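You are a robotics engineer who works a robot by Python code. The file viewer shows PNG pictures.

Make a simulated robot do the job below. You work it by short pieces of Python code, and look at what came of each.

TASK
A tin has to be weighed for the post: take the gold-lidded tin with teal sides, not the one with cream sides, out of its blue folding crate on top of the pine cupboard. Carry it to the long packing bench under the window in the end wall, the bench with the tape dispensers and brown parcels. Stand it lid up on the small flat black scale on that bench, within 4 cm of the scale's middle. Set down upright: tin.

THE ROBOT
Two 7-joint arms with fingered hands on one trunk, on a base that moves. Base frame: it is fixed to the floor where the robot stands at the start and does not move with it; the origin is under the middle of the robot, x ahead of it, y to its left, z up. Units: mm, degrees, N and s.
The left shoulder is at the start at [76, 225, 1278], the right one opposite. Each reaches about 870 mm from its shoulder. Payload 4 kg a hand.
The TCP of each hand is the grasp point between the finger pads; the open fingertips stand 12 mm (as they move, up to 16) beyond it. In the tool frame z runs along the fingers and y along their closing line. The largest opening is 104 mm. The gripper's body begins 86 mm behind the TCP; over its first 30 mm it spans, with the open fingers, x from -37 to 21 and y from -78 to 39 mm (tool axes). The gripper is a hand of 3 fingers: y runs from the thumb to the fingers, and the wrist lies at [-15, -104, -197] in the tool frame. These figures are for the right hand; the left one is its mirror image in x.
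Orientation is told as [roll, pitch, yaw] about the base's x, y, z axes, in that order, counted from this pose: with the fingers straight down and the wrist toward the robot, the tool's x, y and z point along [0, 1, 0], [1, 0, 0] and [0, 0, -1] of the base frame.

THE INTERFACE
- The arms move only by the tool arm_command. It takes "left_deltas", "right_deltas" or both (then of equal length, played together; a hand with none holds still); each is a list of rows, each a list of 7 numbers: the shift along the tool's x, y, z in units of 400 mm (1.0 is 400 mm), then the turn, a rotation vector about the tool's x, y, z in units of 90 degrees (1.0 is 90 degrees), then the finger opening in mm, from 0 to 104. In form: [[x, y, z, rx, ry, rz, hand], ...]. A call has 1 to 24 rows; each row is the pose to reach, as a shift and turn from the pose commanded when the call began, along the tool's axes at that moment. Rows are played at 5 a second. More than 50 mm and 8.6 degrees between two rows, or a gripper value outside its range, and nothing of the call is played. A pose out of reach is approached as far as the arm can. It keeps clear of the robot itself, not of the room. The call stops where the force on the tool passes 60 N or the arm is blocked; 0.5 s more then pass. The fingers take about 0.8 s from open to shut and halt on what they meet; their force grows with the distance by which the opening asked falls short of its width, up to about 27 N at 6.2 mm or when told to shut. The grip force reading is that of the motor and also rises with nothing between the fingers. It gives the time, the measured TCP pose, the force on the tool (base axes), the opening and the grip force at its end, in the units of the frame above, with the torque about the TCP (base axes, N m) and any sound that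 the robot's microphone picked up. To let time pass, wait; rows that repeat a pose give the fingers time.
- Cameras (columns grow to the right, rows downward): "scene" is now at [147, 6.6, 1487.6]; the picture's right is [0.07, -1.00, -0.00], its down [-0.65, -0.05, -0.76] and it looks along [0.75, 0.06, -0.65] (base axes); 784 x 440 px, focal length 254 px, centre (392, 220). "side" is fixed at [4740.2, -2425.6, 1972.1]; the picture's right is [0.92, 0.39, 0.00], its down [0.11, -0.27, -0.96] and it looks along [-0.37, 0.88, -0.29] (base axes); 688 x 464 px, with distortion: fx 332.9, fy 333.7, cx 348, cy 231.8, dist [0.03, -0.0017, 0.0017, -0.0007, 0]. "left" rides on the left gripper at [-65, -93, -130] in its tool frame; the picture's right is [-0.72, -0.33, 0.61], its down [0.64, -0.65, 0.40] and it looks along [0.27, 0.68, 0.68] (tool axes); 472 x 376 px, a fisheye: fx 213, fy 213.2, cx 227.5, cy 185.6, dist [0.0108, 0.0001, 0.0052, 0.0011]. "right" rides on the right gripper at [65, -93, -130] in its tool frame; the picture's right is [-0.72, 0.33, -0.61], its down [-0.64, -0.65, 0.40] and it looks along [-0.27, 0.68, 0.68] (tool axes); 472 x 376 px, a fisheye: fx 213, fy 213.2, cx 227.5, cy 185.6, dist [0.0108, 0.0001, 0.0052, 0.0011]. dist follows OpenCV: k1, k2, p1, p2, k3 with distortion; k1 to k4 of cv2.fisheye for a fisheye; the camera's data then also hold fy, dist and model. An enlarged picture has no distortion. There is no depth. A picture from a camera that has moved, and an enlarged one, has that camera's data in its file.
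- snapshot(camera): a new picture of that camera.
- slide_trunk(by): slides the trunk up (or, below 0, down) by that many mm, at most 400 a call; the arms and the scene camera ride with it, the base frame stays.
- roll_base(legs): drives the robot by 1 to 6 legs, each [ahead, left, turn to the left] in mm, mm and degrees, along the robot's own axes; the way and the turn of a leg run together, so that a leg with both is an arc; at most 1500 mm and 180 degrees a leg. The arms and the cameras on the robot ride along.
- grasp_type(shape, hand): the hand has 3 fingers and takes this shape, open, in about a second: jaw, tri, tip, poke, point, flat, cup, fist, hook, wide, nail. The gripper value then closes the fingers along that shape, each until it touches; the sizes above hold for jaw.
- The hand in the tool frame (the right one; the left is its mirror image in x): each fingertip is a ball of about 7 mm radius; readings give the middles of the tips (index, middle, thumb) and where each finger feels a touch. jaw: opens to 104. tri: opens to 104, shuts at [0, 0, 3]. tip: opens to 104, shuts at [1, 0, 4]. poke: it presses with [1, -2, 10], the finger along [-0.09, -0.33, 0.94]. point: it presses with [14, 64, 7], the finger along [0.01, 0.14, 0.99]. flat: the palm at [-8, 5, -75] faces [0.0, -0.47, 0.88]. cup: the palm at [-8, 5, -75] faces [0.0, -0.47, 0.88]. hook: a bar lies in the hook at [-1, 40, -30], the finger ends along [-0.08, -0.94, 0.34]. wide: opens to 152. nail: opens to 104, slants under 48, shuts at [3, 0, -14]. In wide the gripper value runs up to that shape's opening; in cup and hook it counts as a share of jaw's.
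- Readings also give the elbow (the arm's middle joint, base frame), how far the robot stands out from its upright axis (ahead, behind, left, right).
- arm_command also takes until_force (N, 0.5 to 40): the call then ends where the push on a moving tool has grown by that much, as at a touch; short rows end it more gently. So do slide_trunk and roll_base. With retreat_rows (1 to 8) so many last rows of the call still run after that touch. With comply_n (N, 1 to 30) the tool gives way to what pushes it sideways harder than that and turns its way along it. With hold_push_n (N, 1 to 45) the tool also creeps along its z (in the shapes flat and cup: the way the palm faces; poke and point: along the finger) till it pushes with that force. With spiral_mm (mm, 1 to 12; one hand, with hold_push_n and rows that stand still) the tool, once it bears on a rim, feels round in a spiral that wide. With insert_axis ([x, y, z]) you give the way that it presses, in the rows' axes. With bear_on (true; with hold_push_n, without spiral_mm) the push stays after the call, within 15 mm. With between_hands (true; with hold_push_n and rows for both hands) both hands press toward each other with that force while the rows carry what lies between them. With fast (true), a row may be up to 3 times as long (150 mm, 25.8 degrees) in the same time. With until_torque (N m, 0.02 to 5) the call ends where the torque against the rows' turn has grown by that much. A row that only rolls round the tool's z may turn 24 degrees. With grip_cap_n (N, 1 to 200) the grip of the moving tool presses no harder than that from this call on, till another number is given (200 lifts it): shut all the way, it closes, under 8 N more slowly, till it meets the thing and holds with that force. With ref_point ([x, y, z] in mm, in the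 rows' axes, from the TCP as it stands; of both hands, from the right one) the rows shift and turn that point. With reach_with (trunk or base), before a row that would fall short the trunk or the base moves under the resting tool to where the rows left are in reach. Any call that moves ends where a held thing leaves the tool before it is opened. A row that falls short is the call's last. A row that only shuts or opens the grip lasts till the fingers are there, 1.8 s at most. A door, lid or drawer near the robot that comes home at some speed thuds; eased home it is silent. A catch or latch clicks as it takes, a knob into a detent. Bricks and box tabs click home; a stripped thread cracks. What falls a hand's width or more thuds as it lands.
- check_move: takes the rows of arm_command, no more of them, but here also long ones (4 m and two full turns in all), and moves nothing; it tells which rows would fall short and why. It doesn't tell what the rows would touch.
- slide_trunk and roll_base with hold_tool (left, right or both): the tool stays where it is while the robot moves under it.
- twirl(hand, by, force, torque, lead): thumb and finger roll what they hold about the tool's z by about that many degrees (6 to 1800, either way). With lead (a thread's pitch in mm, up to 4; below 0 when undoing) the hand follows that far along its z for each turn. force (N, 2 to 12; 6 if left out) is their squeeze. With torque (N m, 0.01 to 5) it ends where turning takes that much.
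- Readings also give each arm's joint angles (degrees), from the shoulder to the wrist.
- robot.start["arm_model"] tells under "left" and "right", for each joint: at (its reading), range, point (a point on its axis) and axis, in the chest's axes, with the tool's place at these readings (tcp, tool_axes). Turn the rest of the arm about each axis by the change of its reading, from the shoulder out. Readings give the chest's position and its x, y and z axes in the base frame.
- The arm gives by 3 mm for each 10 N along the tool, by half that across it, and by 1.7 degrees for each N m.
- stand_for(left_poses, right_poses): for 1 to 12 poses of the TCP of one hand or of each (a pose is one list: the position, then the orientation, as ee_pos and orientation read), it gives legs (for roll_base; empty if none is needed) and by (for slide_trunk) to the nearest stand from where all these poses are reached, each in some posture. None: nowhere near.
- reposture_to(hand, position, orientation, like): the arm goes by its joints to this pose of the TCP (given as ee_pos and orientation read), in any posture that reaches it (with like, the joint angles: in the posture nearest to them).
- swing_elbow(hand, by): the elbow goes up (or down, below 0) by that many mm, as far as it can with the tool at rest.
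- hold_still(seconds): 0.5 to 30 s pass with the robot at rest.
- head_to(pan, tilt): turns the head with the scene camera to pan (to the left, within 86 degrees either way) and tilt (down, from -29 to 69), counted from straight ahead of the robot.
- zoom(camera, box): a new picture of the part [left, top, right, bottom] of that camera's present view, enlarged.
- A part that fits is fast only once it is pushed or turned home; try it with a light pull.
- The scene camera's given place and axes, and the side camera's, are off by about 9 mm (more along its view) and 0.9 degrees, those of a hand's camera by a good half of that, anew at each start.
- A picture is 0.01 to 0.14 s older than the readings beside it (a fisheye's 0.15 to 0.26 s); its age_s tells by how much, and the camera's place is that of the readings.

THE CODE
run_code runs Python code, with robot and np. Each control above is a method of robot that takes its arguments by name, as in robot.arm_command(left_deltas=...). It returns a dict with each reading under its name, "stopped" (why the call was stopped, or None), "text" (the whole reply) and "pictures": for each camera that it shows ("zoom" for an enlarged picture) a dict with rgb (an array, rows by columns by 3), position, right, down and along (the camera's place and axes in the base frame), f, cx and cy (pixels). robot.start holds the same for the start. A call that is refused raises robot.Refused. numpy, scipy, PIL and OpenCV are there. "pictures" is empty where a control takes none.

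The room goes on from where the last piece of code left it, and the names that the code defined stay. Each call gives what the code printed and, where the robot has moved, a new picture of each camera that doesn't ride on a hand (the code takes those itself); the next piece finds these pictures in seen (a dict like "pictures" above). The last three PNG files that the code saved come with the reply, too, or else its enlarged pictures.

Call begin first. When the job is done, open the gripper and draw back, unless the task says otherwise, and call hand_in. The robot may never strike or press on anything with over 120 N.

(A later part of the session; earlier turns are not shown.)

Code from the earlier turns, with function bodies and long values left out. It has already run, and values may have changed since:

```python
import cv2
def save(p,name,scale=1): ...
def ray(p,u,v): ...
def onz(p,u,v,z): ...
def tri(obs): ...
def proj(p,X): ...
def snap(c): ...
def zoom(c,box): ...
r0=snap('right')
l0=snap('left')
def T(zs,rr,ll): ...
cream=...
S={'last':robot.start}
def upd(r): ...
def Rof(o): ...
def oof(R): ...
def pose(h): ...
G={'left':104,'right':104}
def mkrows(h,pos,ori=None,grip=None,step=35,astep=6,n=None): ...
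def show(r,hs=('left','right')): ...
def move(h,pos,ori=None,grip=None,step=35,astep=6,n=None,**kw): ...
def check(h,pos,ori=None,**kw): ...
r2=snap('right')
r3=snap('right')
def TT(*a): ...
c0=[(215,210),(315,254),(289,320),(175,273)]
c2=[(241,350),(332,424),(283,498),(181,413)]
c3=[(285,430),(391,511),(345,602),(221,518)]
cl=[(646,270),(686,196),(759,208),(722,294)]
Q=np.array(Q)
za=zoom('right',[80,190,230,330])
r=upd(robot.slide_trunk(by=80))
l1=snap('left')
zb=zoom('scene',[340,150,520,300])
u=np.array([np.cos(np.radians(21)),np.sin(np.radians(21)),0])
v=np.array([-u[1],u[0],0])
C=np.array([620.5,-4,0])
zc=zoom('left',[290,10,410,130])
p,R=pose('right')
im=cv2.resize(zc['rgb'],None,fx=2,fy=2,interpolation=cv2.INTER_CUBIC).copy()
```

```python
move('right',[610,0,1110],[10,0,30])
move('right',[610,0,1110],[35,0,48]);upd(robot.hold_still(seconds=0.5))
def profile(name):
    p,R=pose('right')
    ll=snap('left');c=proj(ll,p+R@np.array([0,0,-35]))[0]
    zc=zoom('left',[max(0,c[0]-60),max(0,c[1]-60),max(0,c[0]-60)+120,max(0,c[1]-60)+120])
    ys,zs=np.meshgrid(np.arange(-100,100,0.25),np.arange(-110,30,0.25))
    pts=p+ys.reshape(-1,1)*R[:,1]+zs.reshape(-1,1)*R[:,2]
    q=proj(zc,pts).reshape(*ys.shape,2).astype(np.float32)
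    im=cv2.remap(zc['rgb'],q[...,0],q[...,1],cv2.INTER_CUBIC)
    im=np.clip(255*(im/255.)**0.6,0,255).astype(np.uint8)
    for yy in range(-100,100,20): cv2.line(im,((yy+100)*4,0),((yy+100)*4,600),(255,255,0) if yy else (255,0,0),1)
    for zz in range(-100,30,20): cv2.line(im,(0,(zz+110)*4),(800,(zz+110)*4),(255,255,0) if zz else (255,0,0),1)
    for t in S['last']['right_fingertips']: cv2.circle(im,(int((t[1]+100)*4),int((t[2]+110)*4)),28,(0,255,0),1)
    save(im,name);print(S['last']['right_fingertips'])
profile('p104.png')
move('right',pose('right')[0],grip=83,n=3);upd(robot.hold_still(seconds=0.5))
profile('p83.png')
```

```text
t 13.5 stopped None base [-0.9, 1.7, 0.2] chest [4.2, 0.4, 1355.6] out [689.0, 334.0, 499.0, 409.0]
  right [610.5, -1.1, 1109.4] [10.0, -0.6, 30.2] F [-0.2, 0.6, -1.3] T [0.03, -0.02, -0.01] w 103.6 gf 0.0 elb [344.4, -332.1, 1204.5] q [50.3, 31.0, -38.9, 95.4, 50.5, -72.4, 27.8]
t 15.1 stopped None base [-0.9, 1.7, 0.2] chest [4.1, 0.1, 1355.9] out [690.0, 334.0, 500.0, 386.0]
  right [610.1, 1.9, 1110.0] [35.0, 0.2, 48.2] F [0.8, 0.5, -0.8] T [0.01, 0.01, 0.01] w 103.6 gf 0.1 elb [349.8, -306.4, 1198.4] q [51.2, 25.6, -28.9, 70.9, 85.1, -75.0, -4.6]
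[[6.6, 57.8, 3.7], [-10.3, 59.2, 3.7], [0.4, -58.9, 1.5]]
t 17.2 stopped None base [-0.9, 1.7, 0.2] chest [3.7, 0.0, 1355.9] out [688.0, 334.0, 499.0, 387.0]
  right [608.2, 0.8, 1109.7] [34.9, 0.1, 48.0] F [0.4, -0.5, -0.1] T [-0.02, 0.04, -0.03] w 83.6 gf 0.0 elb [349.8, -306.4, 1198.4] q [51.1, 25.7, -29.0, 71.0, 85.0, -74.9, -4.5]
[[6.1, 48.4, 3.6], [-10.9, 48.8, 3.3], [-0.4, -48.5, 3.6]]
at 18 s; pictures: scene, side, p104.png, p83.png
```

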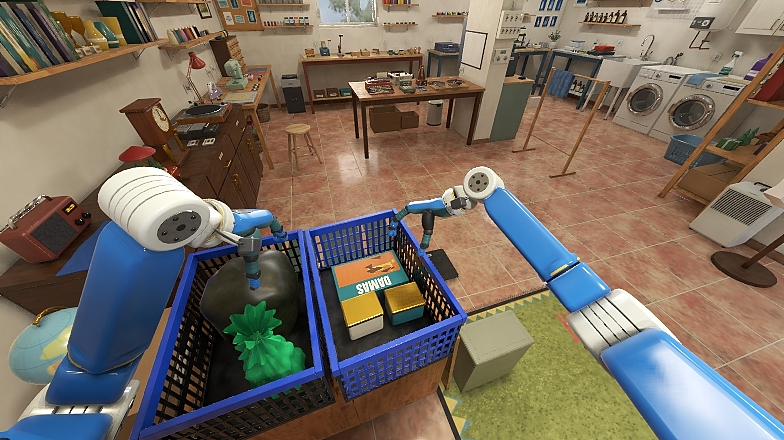

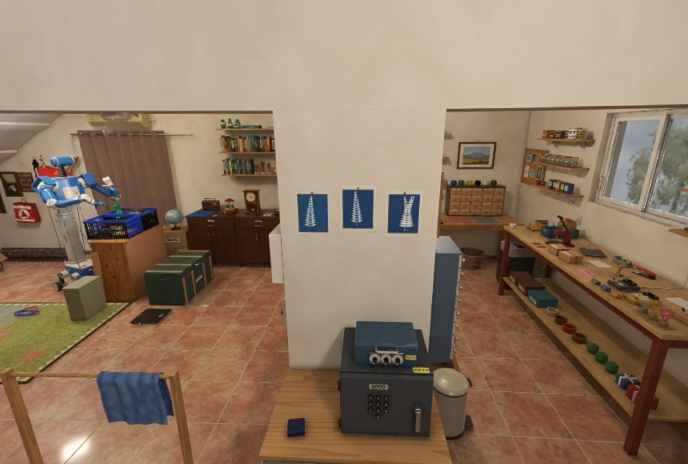

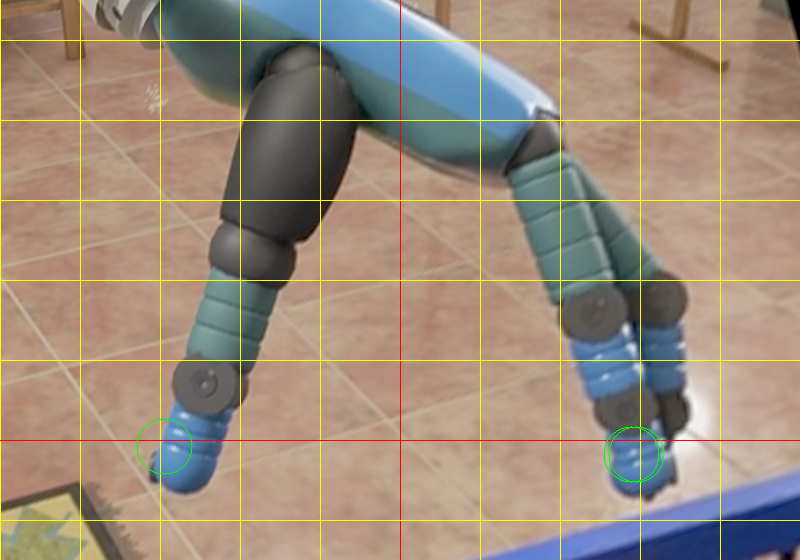

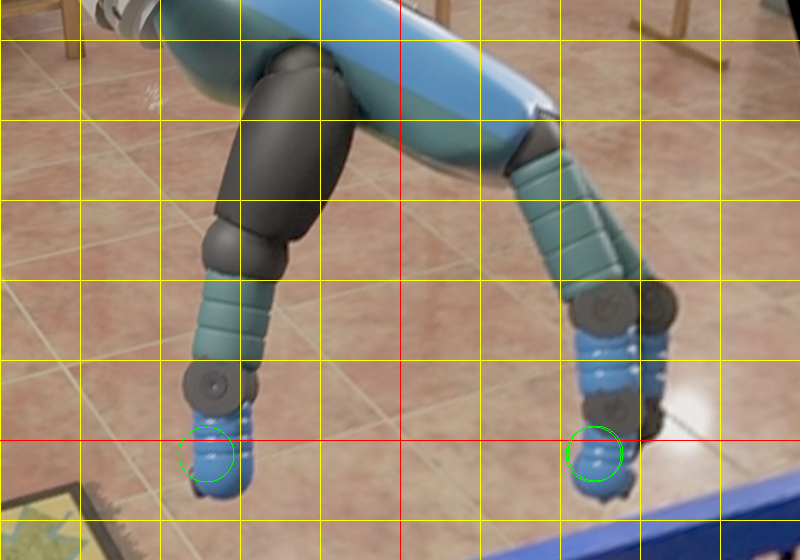

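```python
r=upd(robot.grasp_type(shape='wide',hand='right'));show(r,('right',));G['right']=152
move('right',[610,0,1110],[35,0,48],grip=120,n=3);upd(robot.hold_still(seconds=0.5))
profile('p120.png')
move('right',[610,0,1110],[35,0,48],grip=84,n=3);upd(robot.hold_still(seconds=0.5))
profile('p84.png')
```

```text
t 18.6 stopped None base [-0.9, 1.7, 0.2] chest [3.7, 0.0, 1355.9] out [706.0, 334.0, 499.0, 387.0]
  right [608.2, 0.8, 1109.7] [34.9, 0.1, 48.0] F [0.5, -0.3, 0.0] T [0.0, 0.01, 0.01] w 151.0 gf 0.0 elb [349.8, -306.4, 1198.4] q [51.1, 25.7, -29.0, 71.0, 85.0, -74.9, -4.5]
t 20.6 stopped None base [-0.9, 1.7, 0.2] chest [3.6, 0.0, 1355.9] out [696.0, 334.0, 500.0, 386.0]
  right [611.4, 0.3, 1111.7] [34.9, 0.1, 48.0] F [0.3, 0.0, -0.8] T [0.02, -0.03, 0.01] w 120.1 gf 0.0 elb [350.8, -303.4, 1203.0] q [51.4, 25.6, -28.9, 70.7, 85.0, -75.1, -4.6]
[[6.2, 67.2, -2.2], [-11.5, 67.4, 0.3], [0.1, -68.2, -3.0]]
t 22.1 stopped None base [-0.9, 1.7, 0.2] chest [3.7, 0.1, 1355.9] out [688.0, 334.0, 500.0, 387.0]
  right [609.4, 0.6, 1108.5] [34.9, 0.1, 48.0] F [-0.5, -0.6, -0.3] T [0.0, -0.01, 0.0] w 83.8 gf 0.1 elb [349.9, -308.4, 1200.9] q [51.0, 25.7, -28.9, 71.1, 84.9, -74.9, -4.5]
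[[6.2, 49.6, 3.3], [-11.0, 48.8, 3.9], [0.4, -48.9, 3.1]]
at 23 s; pictures: scene, side, p120.png, p84.png
```

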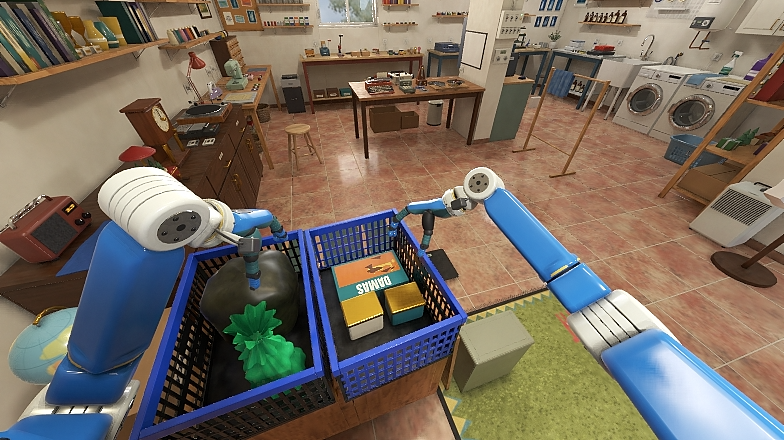

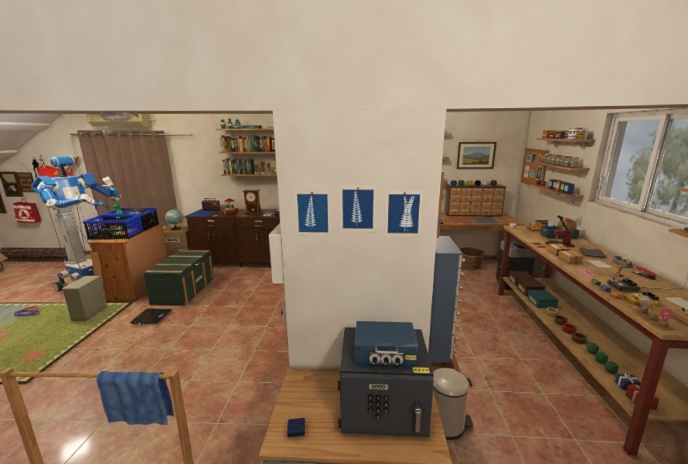

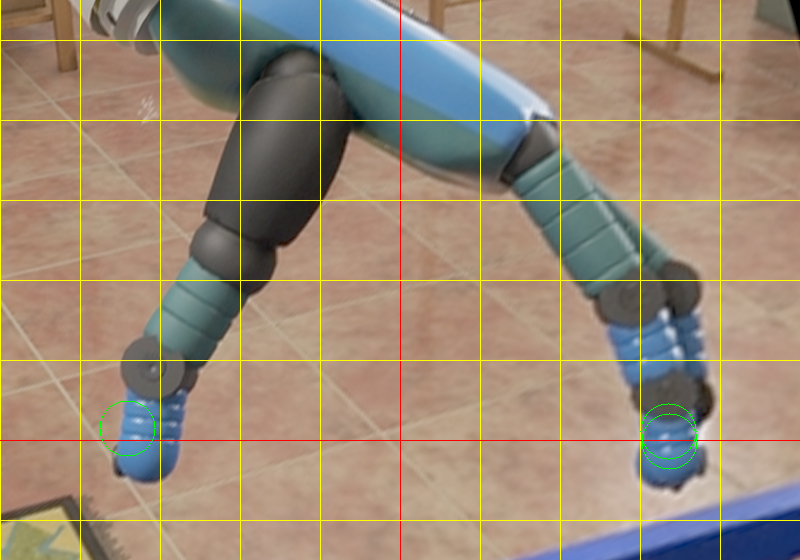

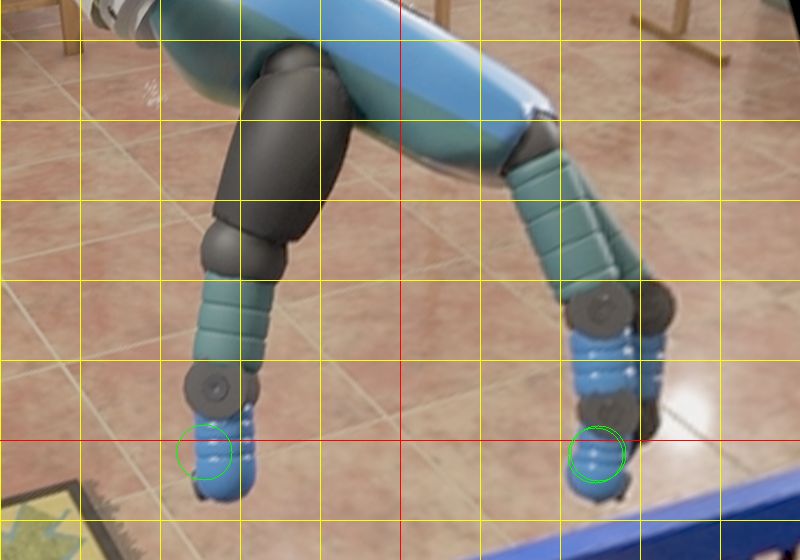

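```python
def seg_clear():
    p,R=pose('right');w=p+R@np.array([-15,-104,-197]);e=np.array(S['last']['right_elbow'])
    A=np.array([491,-136,988.]);B=np.array([890,55,988.]);N=np.array([360,140,988.])
    rim=np.vstack([np.linspace(A,B,80),np.linspace(A,N,60)])
    arm=np.linspace(w,e,40);hand=np.linspace(w,p+R@np.array([-8,-20,-100]),20)
    d=lambda X:np.linalg.norm(X[:,None]-rim[None],axis=2).min()
    print('wrist',w,'clear: wrist',d(w[None]).round(),'forearm',d(arm).round(),'hand',d(hand).round(),'cam',d((p+R@np.array([65,-93,-130]))[None]).round())
move('right',[615,0,1090],[-8,0,21],grip=118)
move('right',C+[0,0,960],[-8,0,21]);seg_clear()
move('right',C+[0,0,905],[-8,0,21],step=20);upd(robot.hold_still(seconds=0.5));seg_clear()
r4=snap('right');save(r4,'r4.png',2)
print(proj(r4,Q)*2)
l4=snap('left');c=proj(l4,C+[0,0,880])[0]
zl4=zoom('left',[c[0]-50,c[1]-50,c[0]+50,c[1]+50]);save(zl4,'zl4.png',2)
```

```text
t 25.4 stopped None base [-0.9, 1.7, 0.2] chest [3.6, 0.4, 1355.9] out [697.0, 334.0, 500.0, 374.0]
  right [615.0, 0.3, 1090.9] [-8.1, -0.1, 20.9] F [-0.1, 0.9, 0.3] T [-0.03, 0.02, 0.03] w 116.9 gf 0.1 elb [361.7, -304.0, 1219.9] q [55.9, 27.4, -50.0, 96.3, 31.3, -83.0, 40.9]
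t 27.5 stopped None base [-0.9, 1.7, 0.2] chest [2.4, -0.3, 1357.2] out [702.0, 334.0, 500.0, 368.0]
  right [621.7, -3.2, 958.4] [-7.8, 0.4, 20.9] F [-0.1, -1.5, 0.3] T [-0.04, -0.03, 0.0] w 116.9 gf 0.2 elb [335.0, -294.2, 1174.4] q [47.5, 23.6, -56.7, 84.3, 22.4, -67.3, 41.6]
wrist [ 521.595  -28.715 1156.334] clear: wrist 184.0 forearm 173.0 hand 100.0 cam 128.0
t 28.5 stopped None base [-0.9, 1.7, 0.2] chest [2.3, -0.4, 1357.2] out [701.0, 334.0, 500.0, 358.0]
  right [618.3, -4.2, 905.5] [-8.0, 0.1, 21.5] F [0.1, -0.2, -0.1] T [0.0, 0.03, -0.02] w 116.9 gf 0.1 elb [322.2, -282.5, 1151.2] q [44.4, 20.9, -58.7, 77.3, 18.4, -60.1, 41.7]
wrist [ 517.032  -30.627 1103.07 ] clear: wrist 134.0 forearm 125.0 hand 74.0 cam 92.0
[[334.587 345.778]
 [469.523 471.815]
 [419.749 604.305]
 [237.901 473.435]]
at 29 s; pictures: scene, side, r4.png, zl4.png
```

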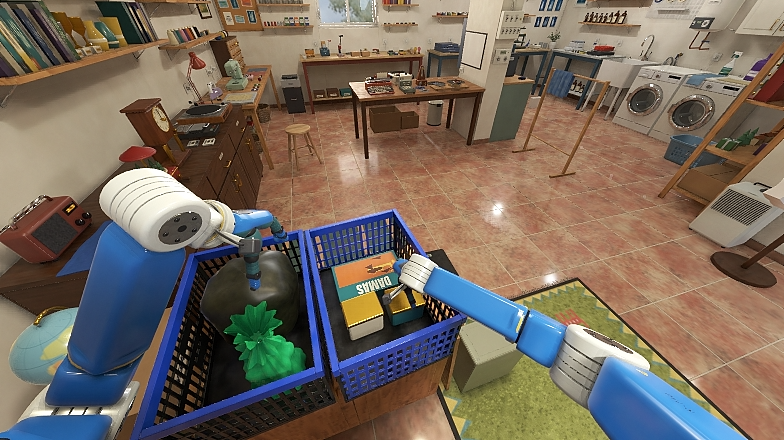

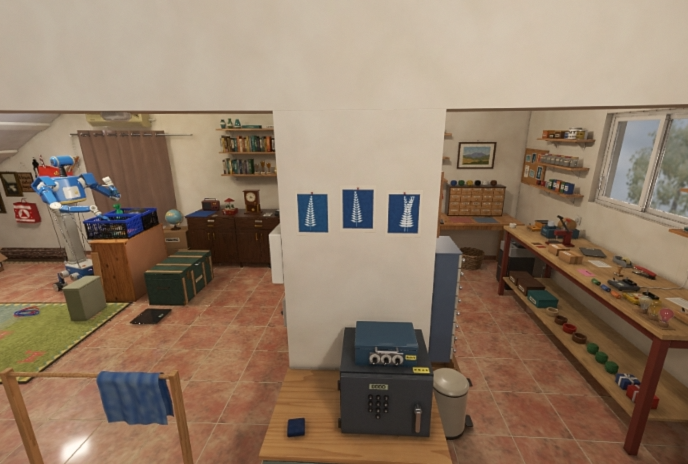

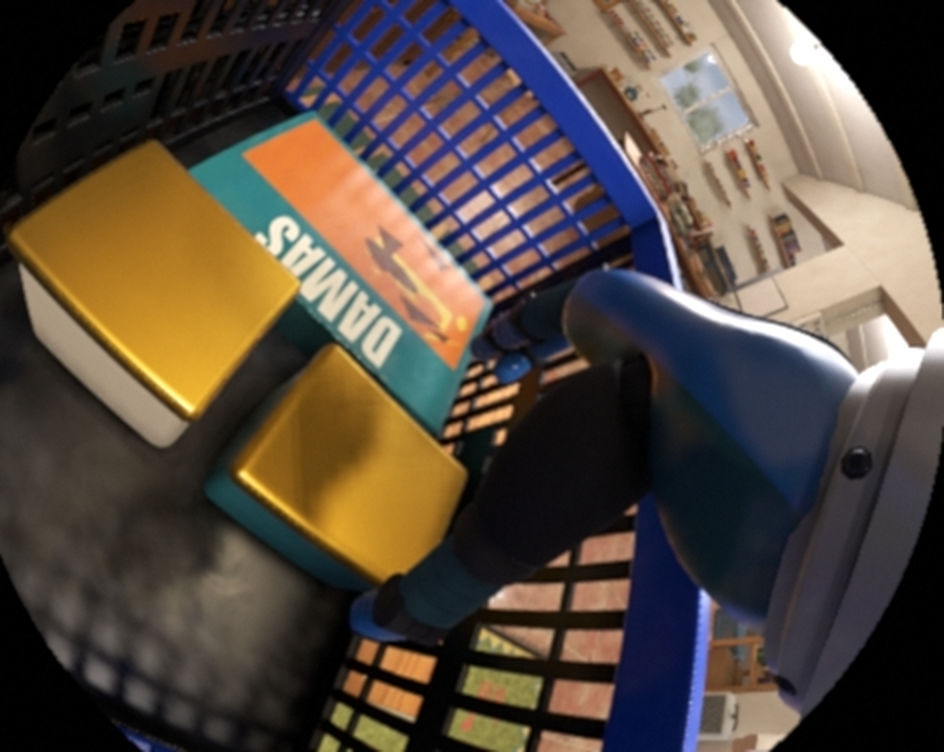

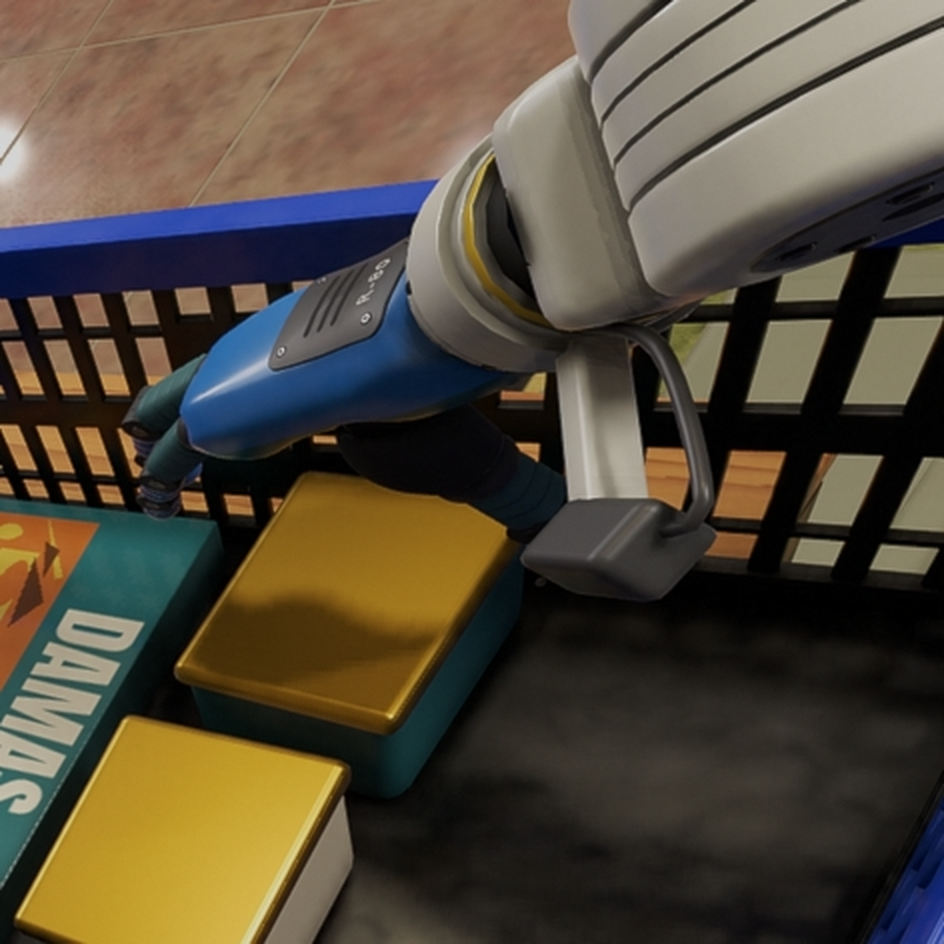

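```python
p,R=pose('right')
tips=np.array(S['last']['right_fingertips']);print(proj(r4,p+tips@R.T)*2)
move('right',C+[0,0,890],[-8,0,21],grip=30,n=4)
r=move('right',C+[0,0,850],[-8,0,21],step=3,until_force=3)
print(r['text'])
p,R=pose('right');tips=np.array(r['right_fingertips']);print(p+tips@R.T)
move('right',C+[0,0,890],[-8,0,21],step=15)
```

```text
[[482.797 344.647]
 [506.083 366.141]
 [380.718 610.365]]
t 30.3 stopped None base [-0.9, 1.7, 0.2] chest [2.4, -0.2, 1357.2] out [686.0, 334.0, 500.0, 351.0]
  right [622.4, -4.4, 889.4] [-8.1, 0.2, 20.8] F [-0.1, -0.3, 0.2] T [0.02, -0.02, -0.01] w 51.0 gf 0.1 elb [320.4, -276.1, 1148.9] q [44.0, 19.4, -59.0, 74.0, 17.3, -58.1, 42.1]
t 33.0 stopped stopped in row 11 (right hand): the force on the tool changed by as much as was asked; the commanded pose now lies on the row's line, as far along as the tool got base [-1.0, 1.7, 0.2] chest [4.0, 1.9, 1355.3] out [681.0, 334.0, 500.0, 347.0]
  right [620.3, -5.1, 867.3] [-7.6, -0.4, 20.8] F [0.9, 0.6, 0.9] T [-0.01, 0.02, -0.04] w 28.8 gf 0.0 elb [313.8, -268.3, 1142.3] q [43.2, 18.4, -60.4, 70.7, 15.7, -54.2, 43.6]
time: 33.0
left_ee_pos: [468.2, 260.3, 1190.9]
left_orientation: [0.0, 0.3, 0.0]
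left_force: [0.4, 0.9, 0.1]
left_torque: [-0.01, 0.01, 0.02]
left_grip_width: 103.8
left_grip_force: 0.1
left_shape: jaw
left_fingertips: [[-5.4, 57.8, 2.9], [10.4, 59.0, 4.0], [-0.3, -58.8, 2.4]]
left_joint angles: [21.7, 39.8, 3.8, 137.3, 40.4, -113.8, 32.7]
left_elbow: [215.0, 421.8, 1144.6]
right_ee_pos: [620.3, -5.1, 867.3]
right_orientation: [-7.6, -0.4, 20.8]
right_force: [0.9, 0.6, 0.9]
right_torque: [-0.01, 0.02, -0.04]
right_grip_width: 28.8
right_grip_force: 0.0
right_shape: wide
right_fingertips: [[5.7, 22.2, 4.8], [-11.3, 22.3, 4.7], [0.3, -23.1, 3.0]]
right_touch: [[10.1, 21.7, 11.7], -, -]
right_joint angles: [43.2, 18.4, -60.4, 70.7, 15.7, -54.2, 43.6]
right_elbow: [313.8, -268.3, 1142.3]
right joints allow a turn about the tool's z of: [70.0, -80.0]
trunk travel left (down, up): [-772.0, 168.0]
robot x, y, heading: [-1.0, 1.7, 0.2]
stands out: [681.0, 334.0, 500.0, 347.0]
chest position: [4.0, 1.9, 1355.3]
chest axes: [[1.0, 0.0, -0.0029], [0.0, 1.0, -0.001], [0.0029, 0.001, 1.0]]
head pan, tilt: [4.2, 40.7]
stopped in row 11 (right hand): the force on the tool changed by as much as was asked; the commanded pose now lies on the row's line, as far along as the tool got
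[[639.308   7.485 861.943]
 [645.365  -8.225 864.292]
 [598.761 -13.388 864.125]]
t 33.9 stopped None base [-0.9, 1.7, 0.2] chest [3.1, 1.2, 1355.8] out [681.0, 334.0, 500.0, 351.0]
  right [620.3, -4.2, 888.8] [-8.3, 0.2, 20.8] F [-0.2, 1.1, -0.4] T [0.02, 0.05, 0.01] w 28.8 gf 0.1 elb [321.5, -275.5, 1151.2] q [44.4, 19.5, -59.6, 74.1, 17.4, -58.2, 42.5]
at 34 s; pictures: scene, side
```

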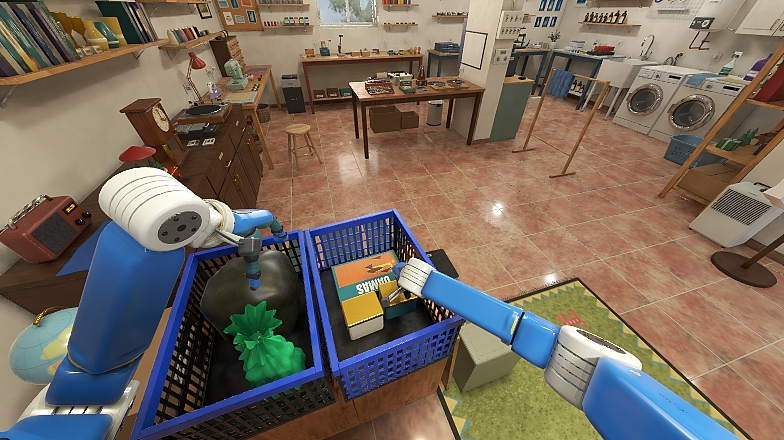

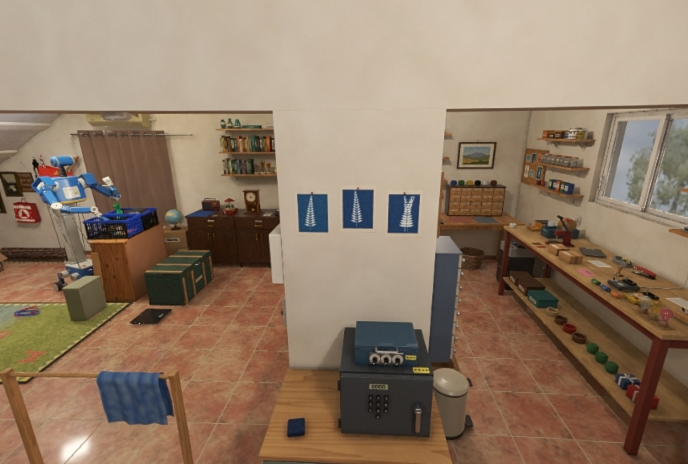

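```python
C=np.array([619,-4.3,0])
move('right',C+[0,0,885],[-8,0,21],grip=118,n=5)
r=move('right',C+[0,0,835],[-8,0,21],step=5,until_force=4);seg_clear()
r=upd(robot.hold_still(seconds=1));print(r['right_force'],r['right_torque'],r.get('right_touch'),r['right_ee_pos']);F0=np.array(r['right_force'])
r5=snap('right');save(r5,'r5.png',2)
l4=snap('left');c=proj(l4,C+[0,0,860])[0]
zl4=zoom('left',[c[0]-45,c[1]-45,c[0]+45,c[1]+45]);save(zl4,'zl4.png',2)
```

```text
t 35.4 stopped None base [-0.9, 1.7, 0.2] chest [3.1, 1.1, 1355.9] out [701.0, 334.0, 500.0, 352.0]
  right [619.4, -2.6, 885.7] [-8.0, -0.3, 20.8] F [-0.1, -0.3, -0.1] T [-0.01, 0.02, -0.01] w 118.1 gf 0.0 elb [316.8, -276.4, 1147.8] q [43.7, 19.5, -59.6, 74.2, 16.5, -57.4, 43.1]
t 37.5 stopped stopped in row 8 (right hand): the force on the tool changed by as much as was asked; the commanded pose now lies on the row's line, as far along as the tool got base [-0.9, 1.7, 0.2] chest [4.5, 1.8, 1356.7] out [702.0, 334.0, 500.0, 344.0]
  right [620.3, -2.8, 859.3] [-8.1, -0.4, 21.4] F [-0.2, 0.0, 0.8] T [0.01, -0.04, 0.01] w 118.2 gf 0.0 elb [312.8, -268.6, 1141.9] q [42.6, 17.7, -60.2, 69.5, 15.0, -53.3, 42.7]
wrist [ 517.482  -29.231 1055.717] clear: wrist 97.0 forearm 85.0 hand 75.0 cam 87.0
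[-0.2, -0.1, 2.0] [0.04, -0.1, 0.0] [None, [-6.6, 69.4, 6.9], None] [619.1, -2.8, 859.8]
at 38 s; pictures: scene, side, r5.png, zl4.png
```

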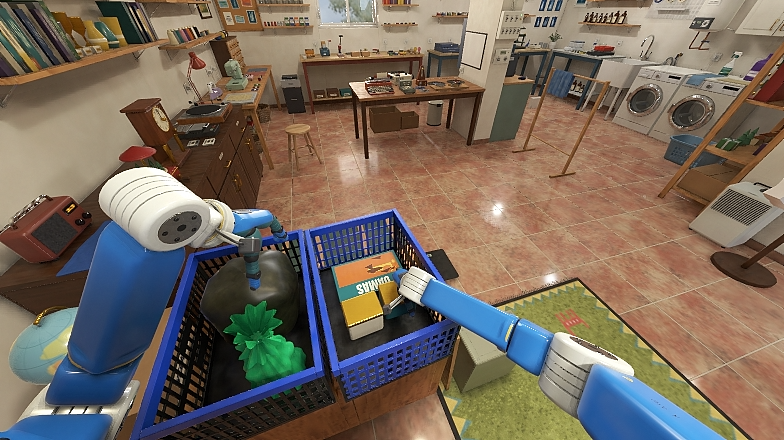

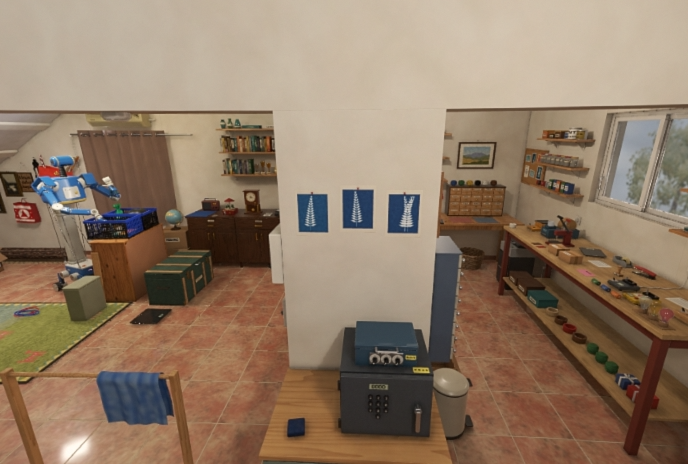

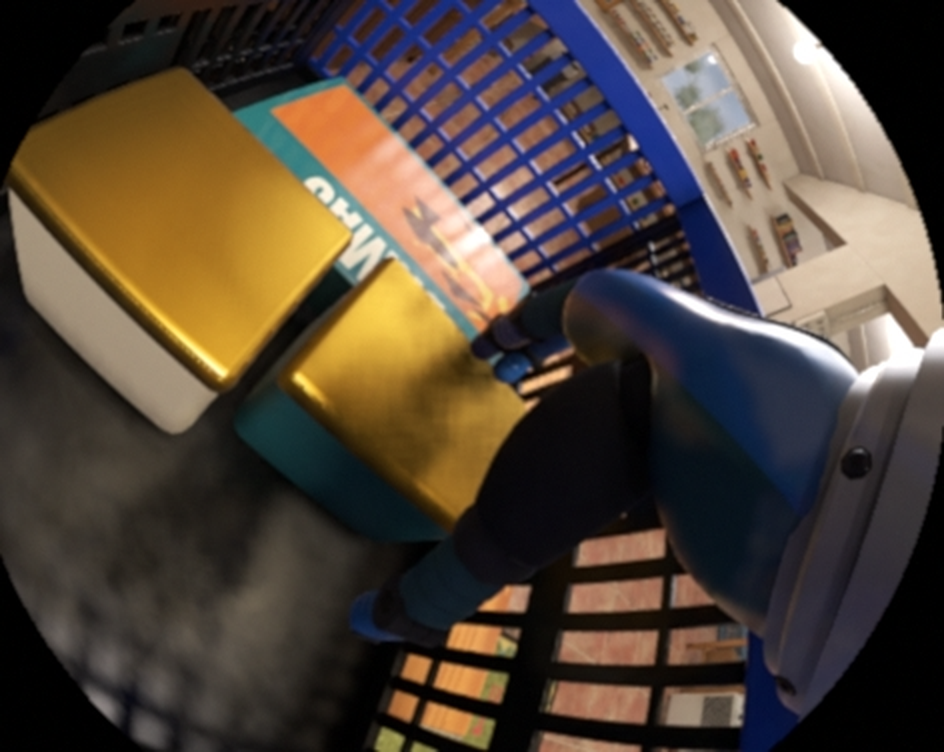

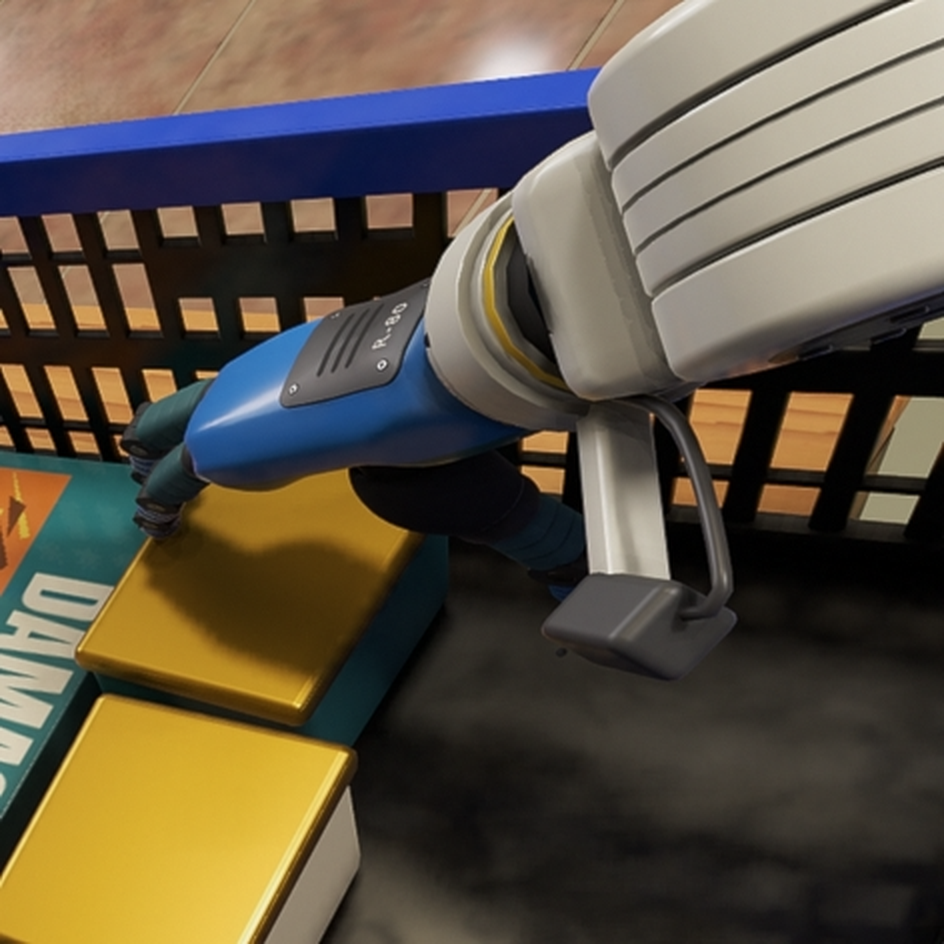

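```python
print(proj(r5,Q)*2)
Cr=np.array([t[0] for t in cream]);print(proj(r5,Cr)*2, proj(r4,Cr)*2)
for uv in [(390,258),(277,378)]: print(onz(r5,uv[0]/2-.25,uv[1]/2-.25,853))
for uv in [(334,344),(469,472),(232,472)]: print(onz(r4,uv[0]/2-.25,uv[1]/2-.25,853))
print('cream',onz(r5,351/2,238/2,867),onz(r5,224/2,392/2,867),onz(r4,300/2,288/2,867),onz(r4,192/2,421/2,867))
move('right',C+[0,0,905],[-8,0,21],step=10);upd(robot.hold_still(seconds=0.5))
r6=snap('right');save(r6,'r6.png',2)
l4=snap('left');c=proj(l4,C+[0,0,880])[0]
zl5=zoom('left',[c[0]-50,c[1]-50,c[0]+50,c[1]+50]);save(zl5,'zl5.png',2)
```

```text
[[386.546 310.779]
 [532.335 458.617]
 [491.705 612.179]
 [279.21  458.685]]
[[171.505  69.408]
 [340.393 233.663]
 [221.274 379.185]
 [ -3.511 161.07 ]] [[145.52  141.327]
 [291.729 282.899]
 [191.855 412.426]
 [  7.399 239.996]]
[654.     83.387 853.   ]
[573.379  53.207 853.   ]
[636.586  61.465 853.   ]
[679.157 -40.27  853.   ]
[557.828  31.61  853.   ]
cream [622.206  90.46  867.   ] [548.312  54.257 867.   ] [622.794  90.38  867.   ] [548.971  55.463 867.   ]
t 39.8 stopped None base [-0.9, 1.7, 0.2] chest [2.2, 1.7, 1356.9] out [701.0, 334.0, 500.0, 358.0]
  right [618.8, -5.4, 904.2] [-7.9, 0.1, 20.9] F [-0.8, -0.3, 0.9] T [0.02, -0.01, -0.03] w 118.7 gf 0.0 elb [319.9, -282.8, 1152.0] q [44.0, 20.7, -57.9, 77.4, 18.1, -60.5, 41.5]
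at 40 s; pictures: scene, side, r6.png, zl5.png
```

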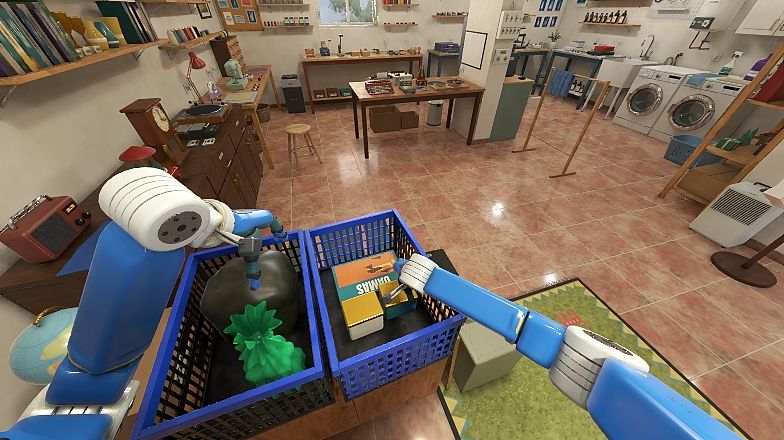

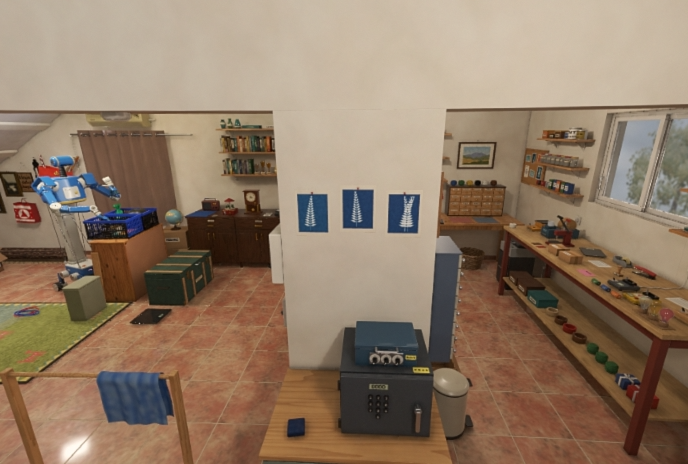

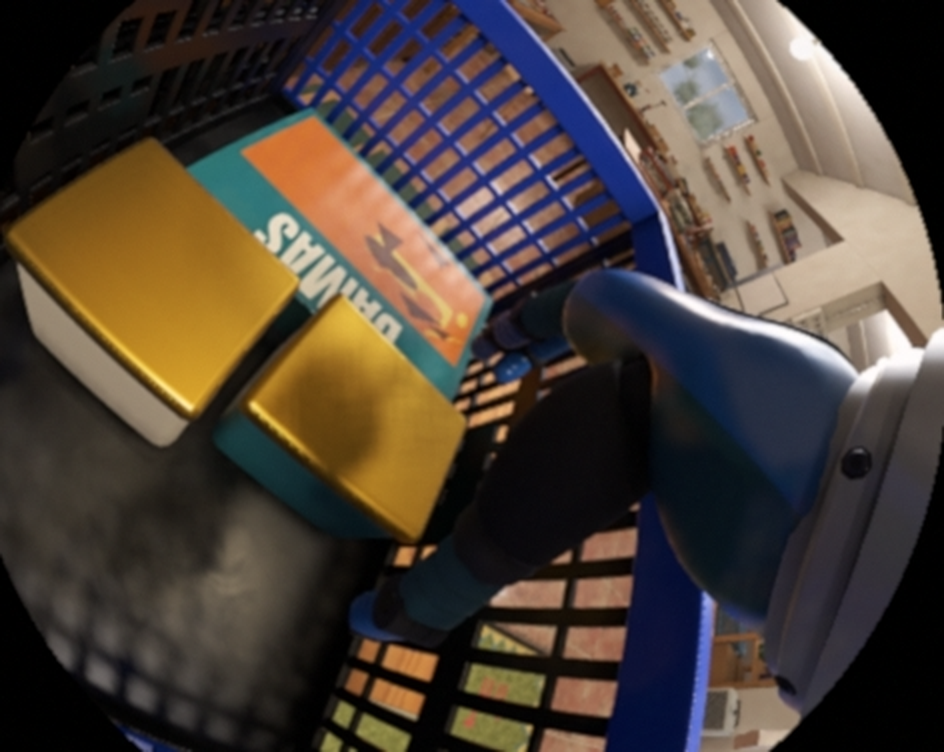

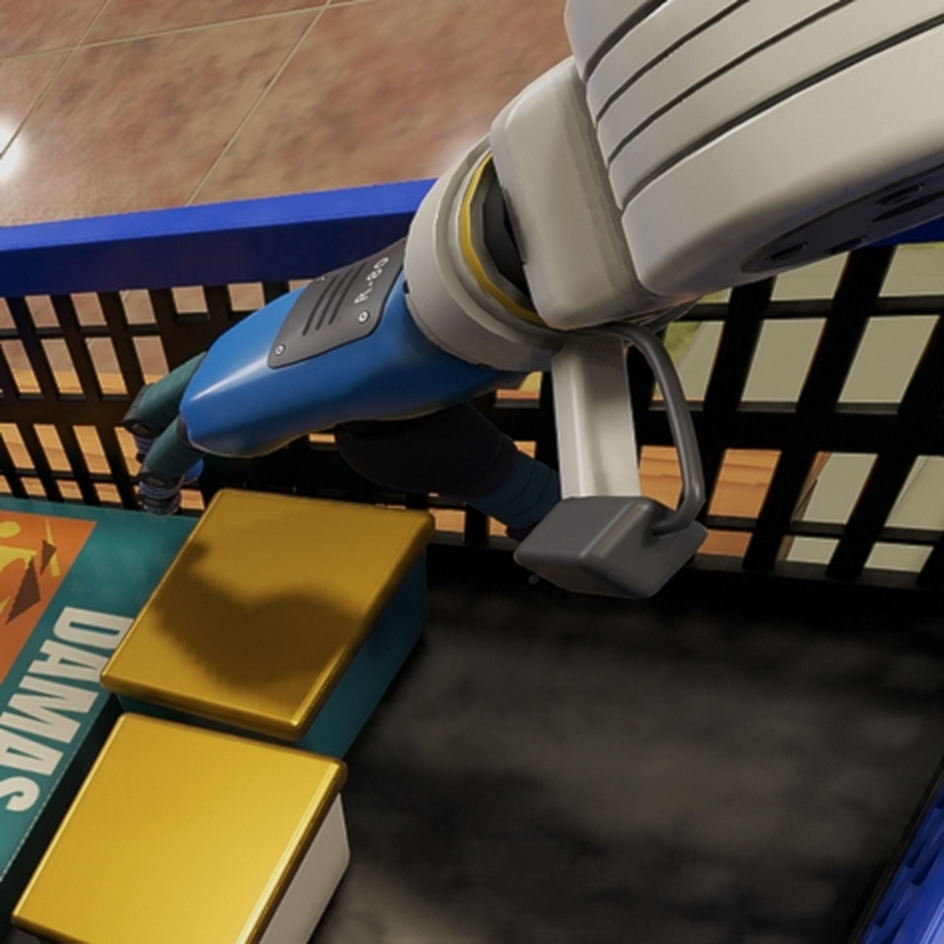

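```python
c6=[(338,294),(467,419),(414,545),(240,400)]
Q2=np.array([onz(r6,a/2-.25,b/2-.25,853) for a,b in c6]);print(Q2,Q2.mean(0),[np.linalg.norm(Q2[i]-Q2[(i+1)%4]).round(1) for i in range(4)])
print([np.degrees(np.arctan2(*(Q2[i]-Q2[(i+1)%4])[1::-1])).round(1) for i in range(4)])
cz=[(101,676),(219,489),(434,513),(297,729)]
for (a,b),(c,d) in zip(c6,cz): print(tri([(r6,a/2-.25,b/2-.25),(zl5,c/2-.25,d/2-.25)]))
print('bottom',onz(r6,216/2,438/2,775))
upd(robot.hold_still(seconds=2));r7=snap('right');print(np.abs(r7['rgb'].astype(int)-r6['rgb']).mean())
```

```text
[[654.627  82.188 853.   ]
 [699.198 -17.515 853.   ]
 [617.005 -50.379 853.   ]
 [576.914  53.189 853.   ]] [636.936  16.871 853.   ] [np.float64(109.2), np.float64(88.5), np.float64(111.1), np.float64(82.9)]
[np.float64(114.1), np.float64(21.8), np.float64(-68.8), np.float64(-159.5)]
(array([661.28 ,  83.688, 846.561]), [0.9, 0.9])
(array([704.155, -17.29 , 846.987]), [2.1, 2.1])
(array([655.731, -77.989, 792.14 ]), [2.5, 2.5])
(array([580.984,  53.713, 849.84 ]), [2.5, 2.5])
bottom [584.128  46.999 775.   ]
1.15367494590696
at 42 s; pictures: scene, side
```

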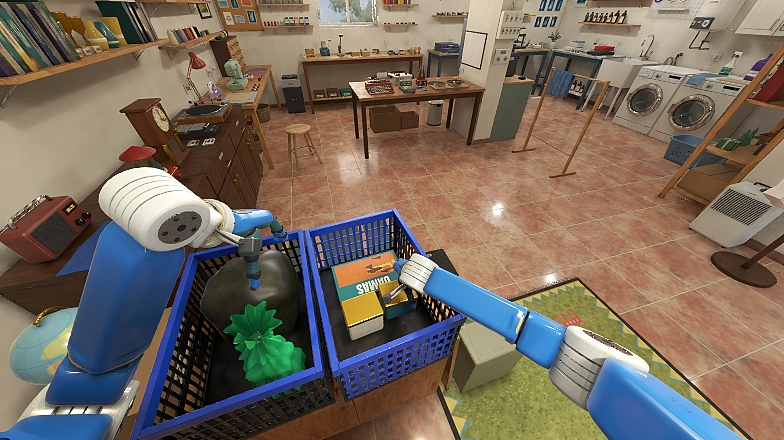

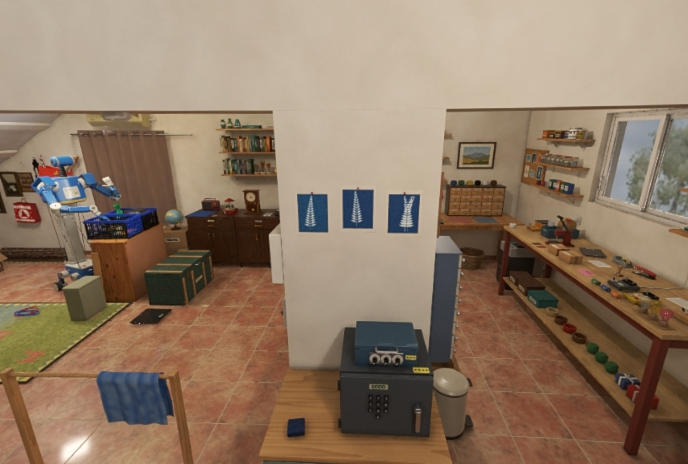

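```python
C=np.array([637.3,17,0]);O=[-8,0,22]
move('right',C+[0,0,885],O,step=15)
r=move('right',C+[0,0,835],O,step=5,until_force=4);seg_clear()
r=upd(robot.hold_still(seconds=1));print(r['right_force'],r['right_torque'],r.get('right_touch'),r['right_ee_pos']);F0=np.array(r['right_force'])
r5=snap('right');save(r5,'r5.png',2);print(proj(r5,Q2)*2)
l4=snap('left');c=proj(l4,C+[0,0,860])[0]
zl4=zoom('left',[c[0]-45,c[1]-45,c[0]+45,c[1]+45]);save(zl4,'zl4.png',2)
```

```text
t 43.3 stopped None base [-0.9, 1.7, 0.2] chest [4.7, 1.2, 1356.0] out [719.0, 334.0, 500.0, 324.0]
  right [636.7, 18.2, 885.7] [-8.1, 0.2, 21.9] F [-0.7, 0.0, 0.4] T [0.0, -0.01, 0.01] w 118.7 gf 0.1 elb [327.2, -247.9, 1152.3] q [46.5, 14.9, -58.7, 66.5, 18.0, -55.3, 39.8]
t 46.0 stopped None base [-0.9, 1.7, 0.2] chest [4.5, 0.8, 1356.1] out [720.0, 334.0, 500.0, 302.0]
  right [637.8, 15.8, 834.4] [-8.0, 0.1, 21.9] F [-0.7, 0.6, 0.0] T [-0.01, 0.02, -0.01] w 118.7 gf 0.1 elb [316.1, -225.1, 1141.3] q [45.1, 10.4, -59.6, 55.1, 15.4, -46.7, 39.9]
wrist [ 536.939  -11.206 1031.752] clear: wrist 103.0 forearm 74.0 hand 87.0 cam 115.0
[-0.5, -0.5, 0.4] [0.03, -0.01, 0.02] None [637.8, 15.6, 834.5]
[[423.59  279.915]
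 [568.701 444.398]
 [527.216 613.612]
 [301.562 433.702]]
at 47 s; pictures: scene, side, r5.png, zl4.png
```

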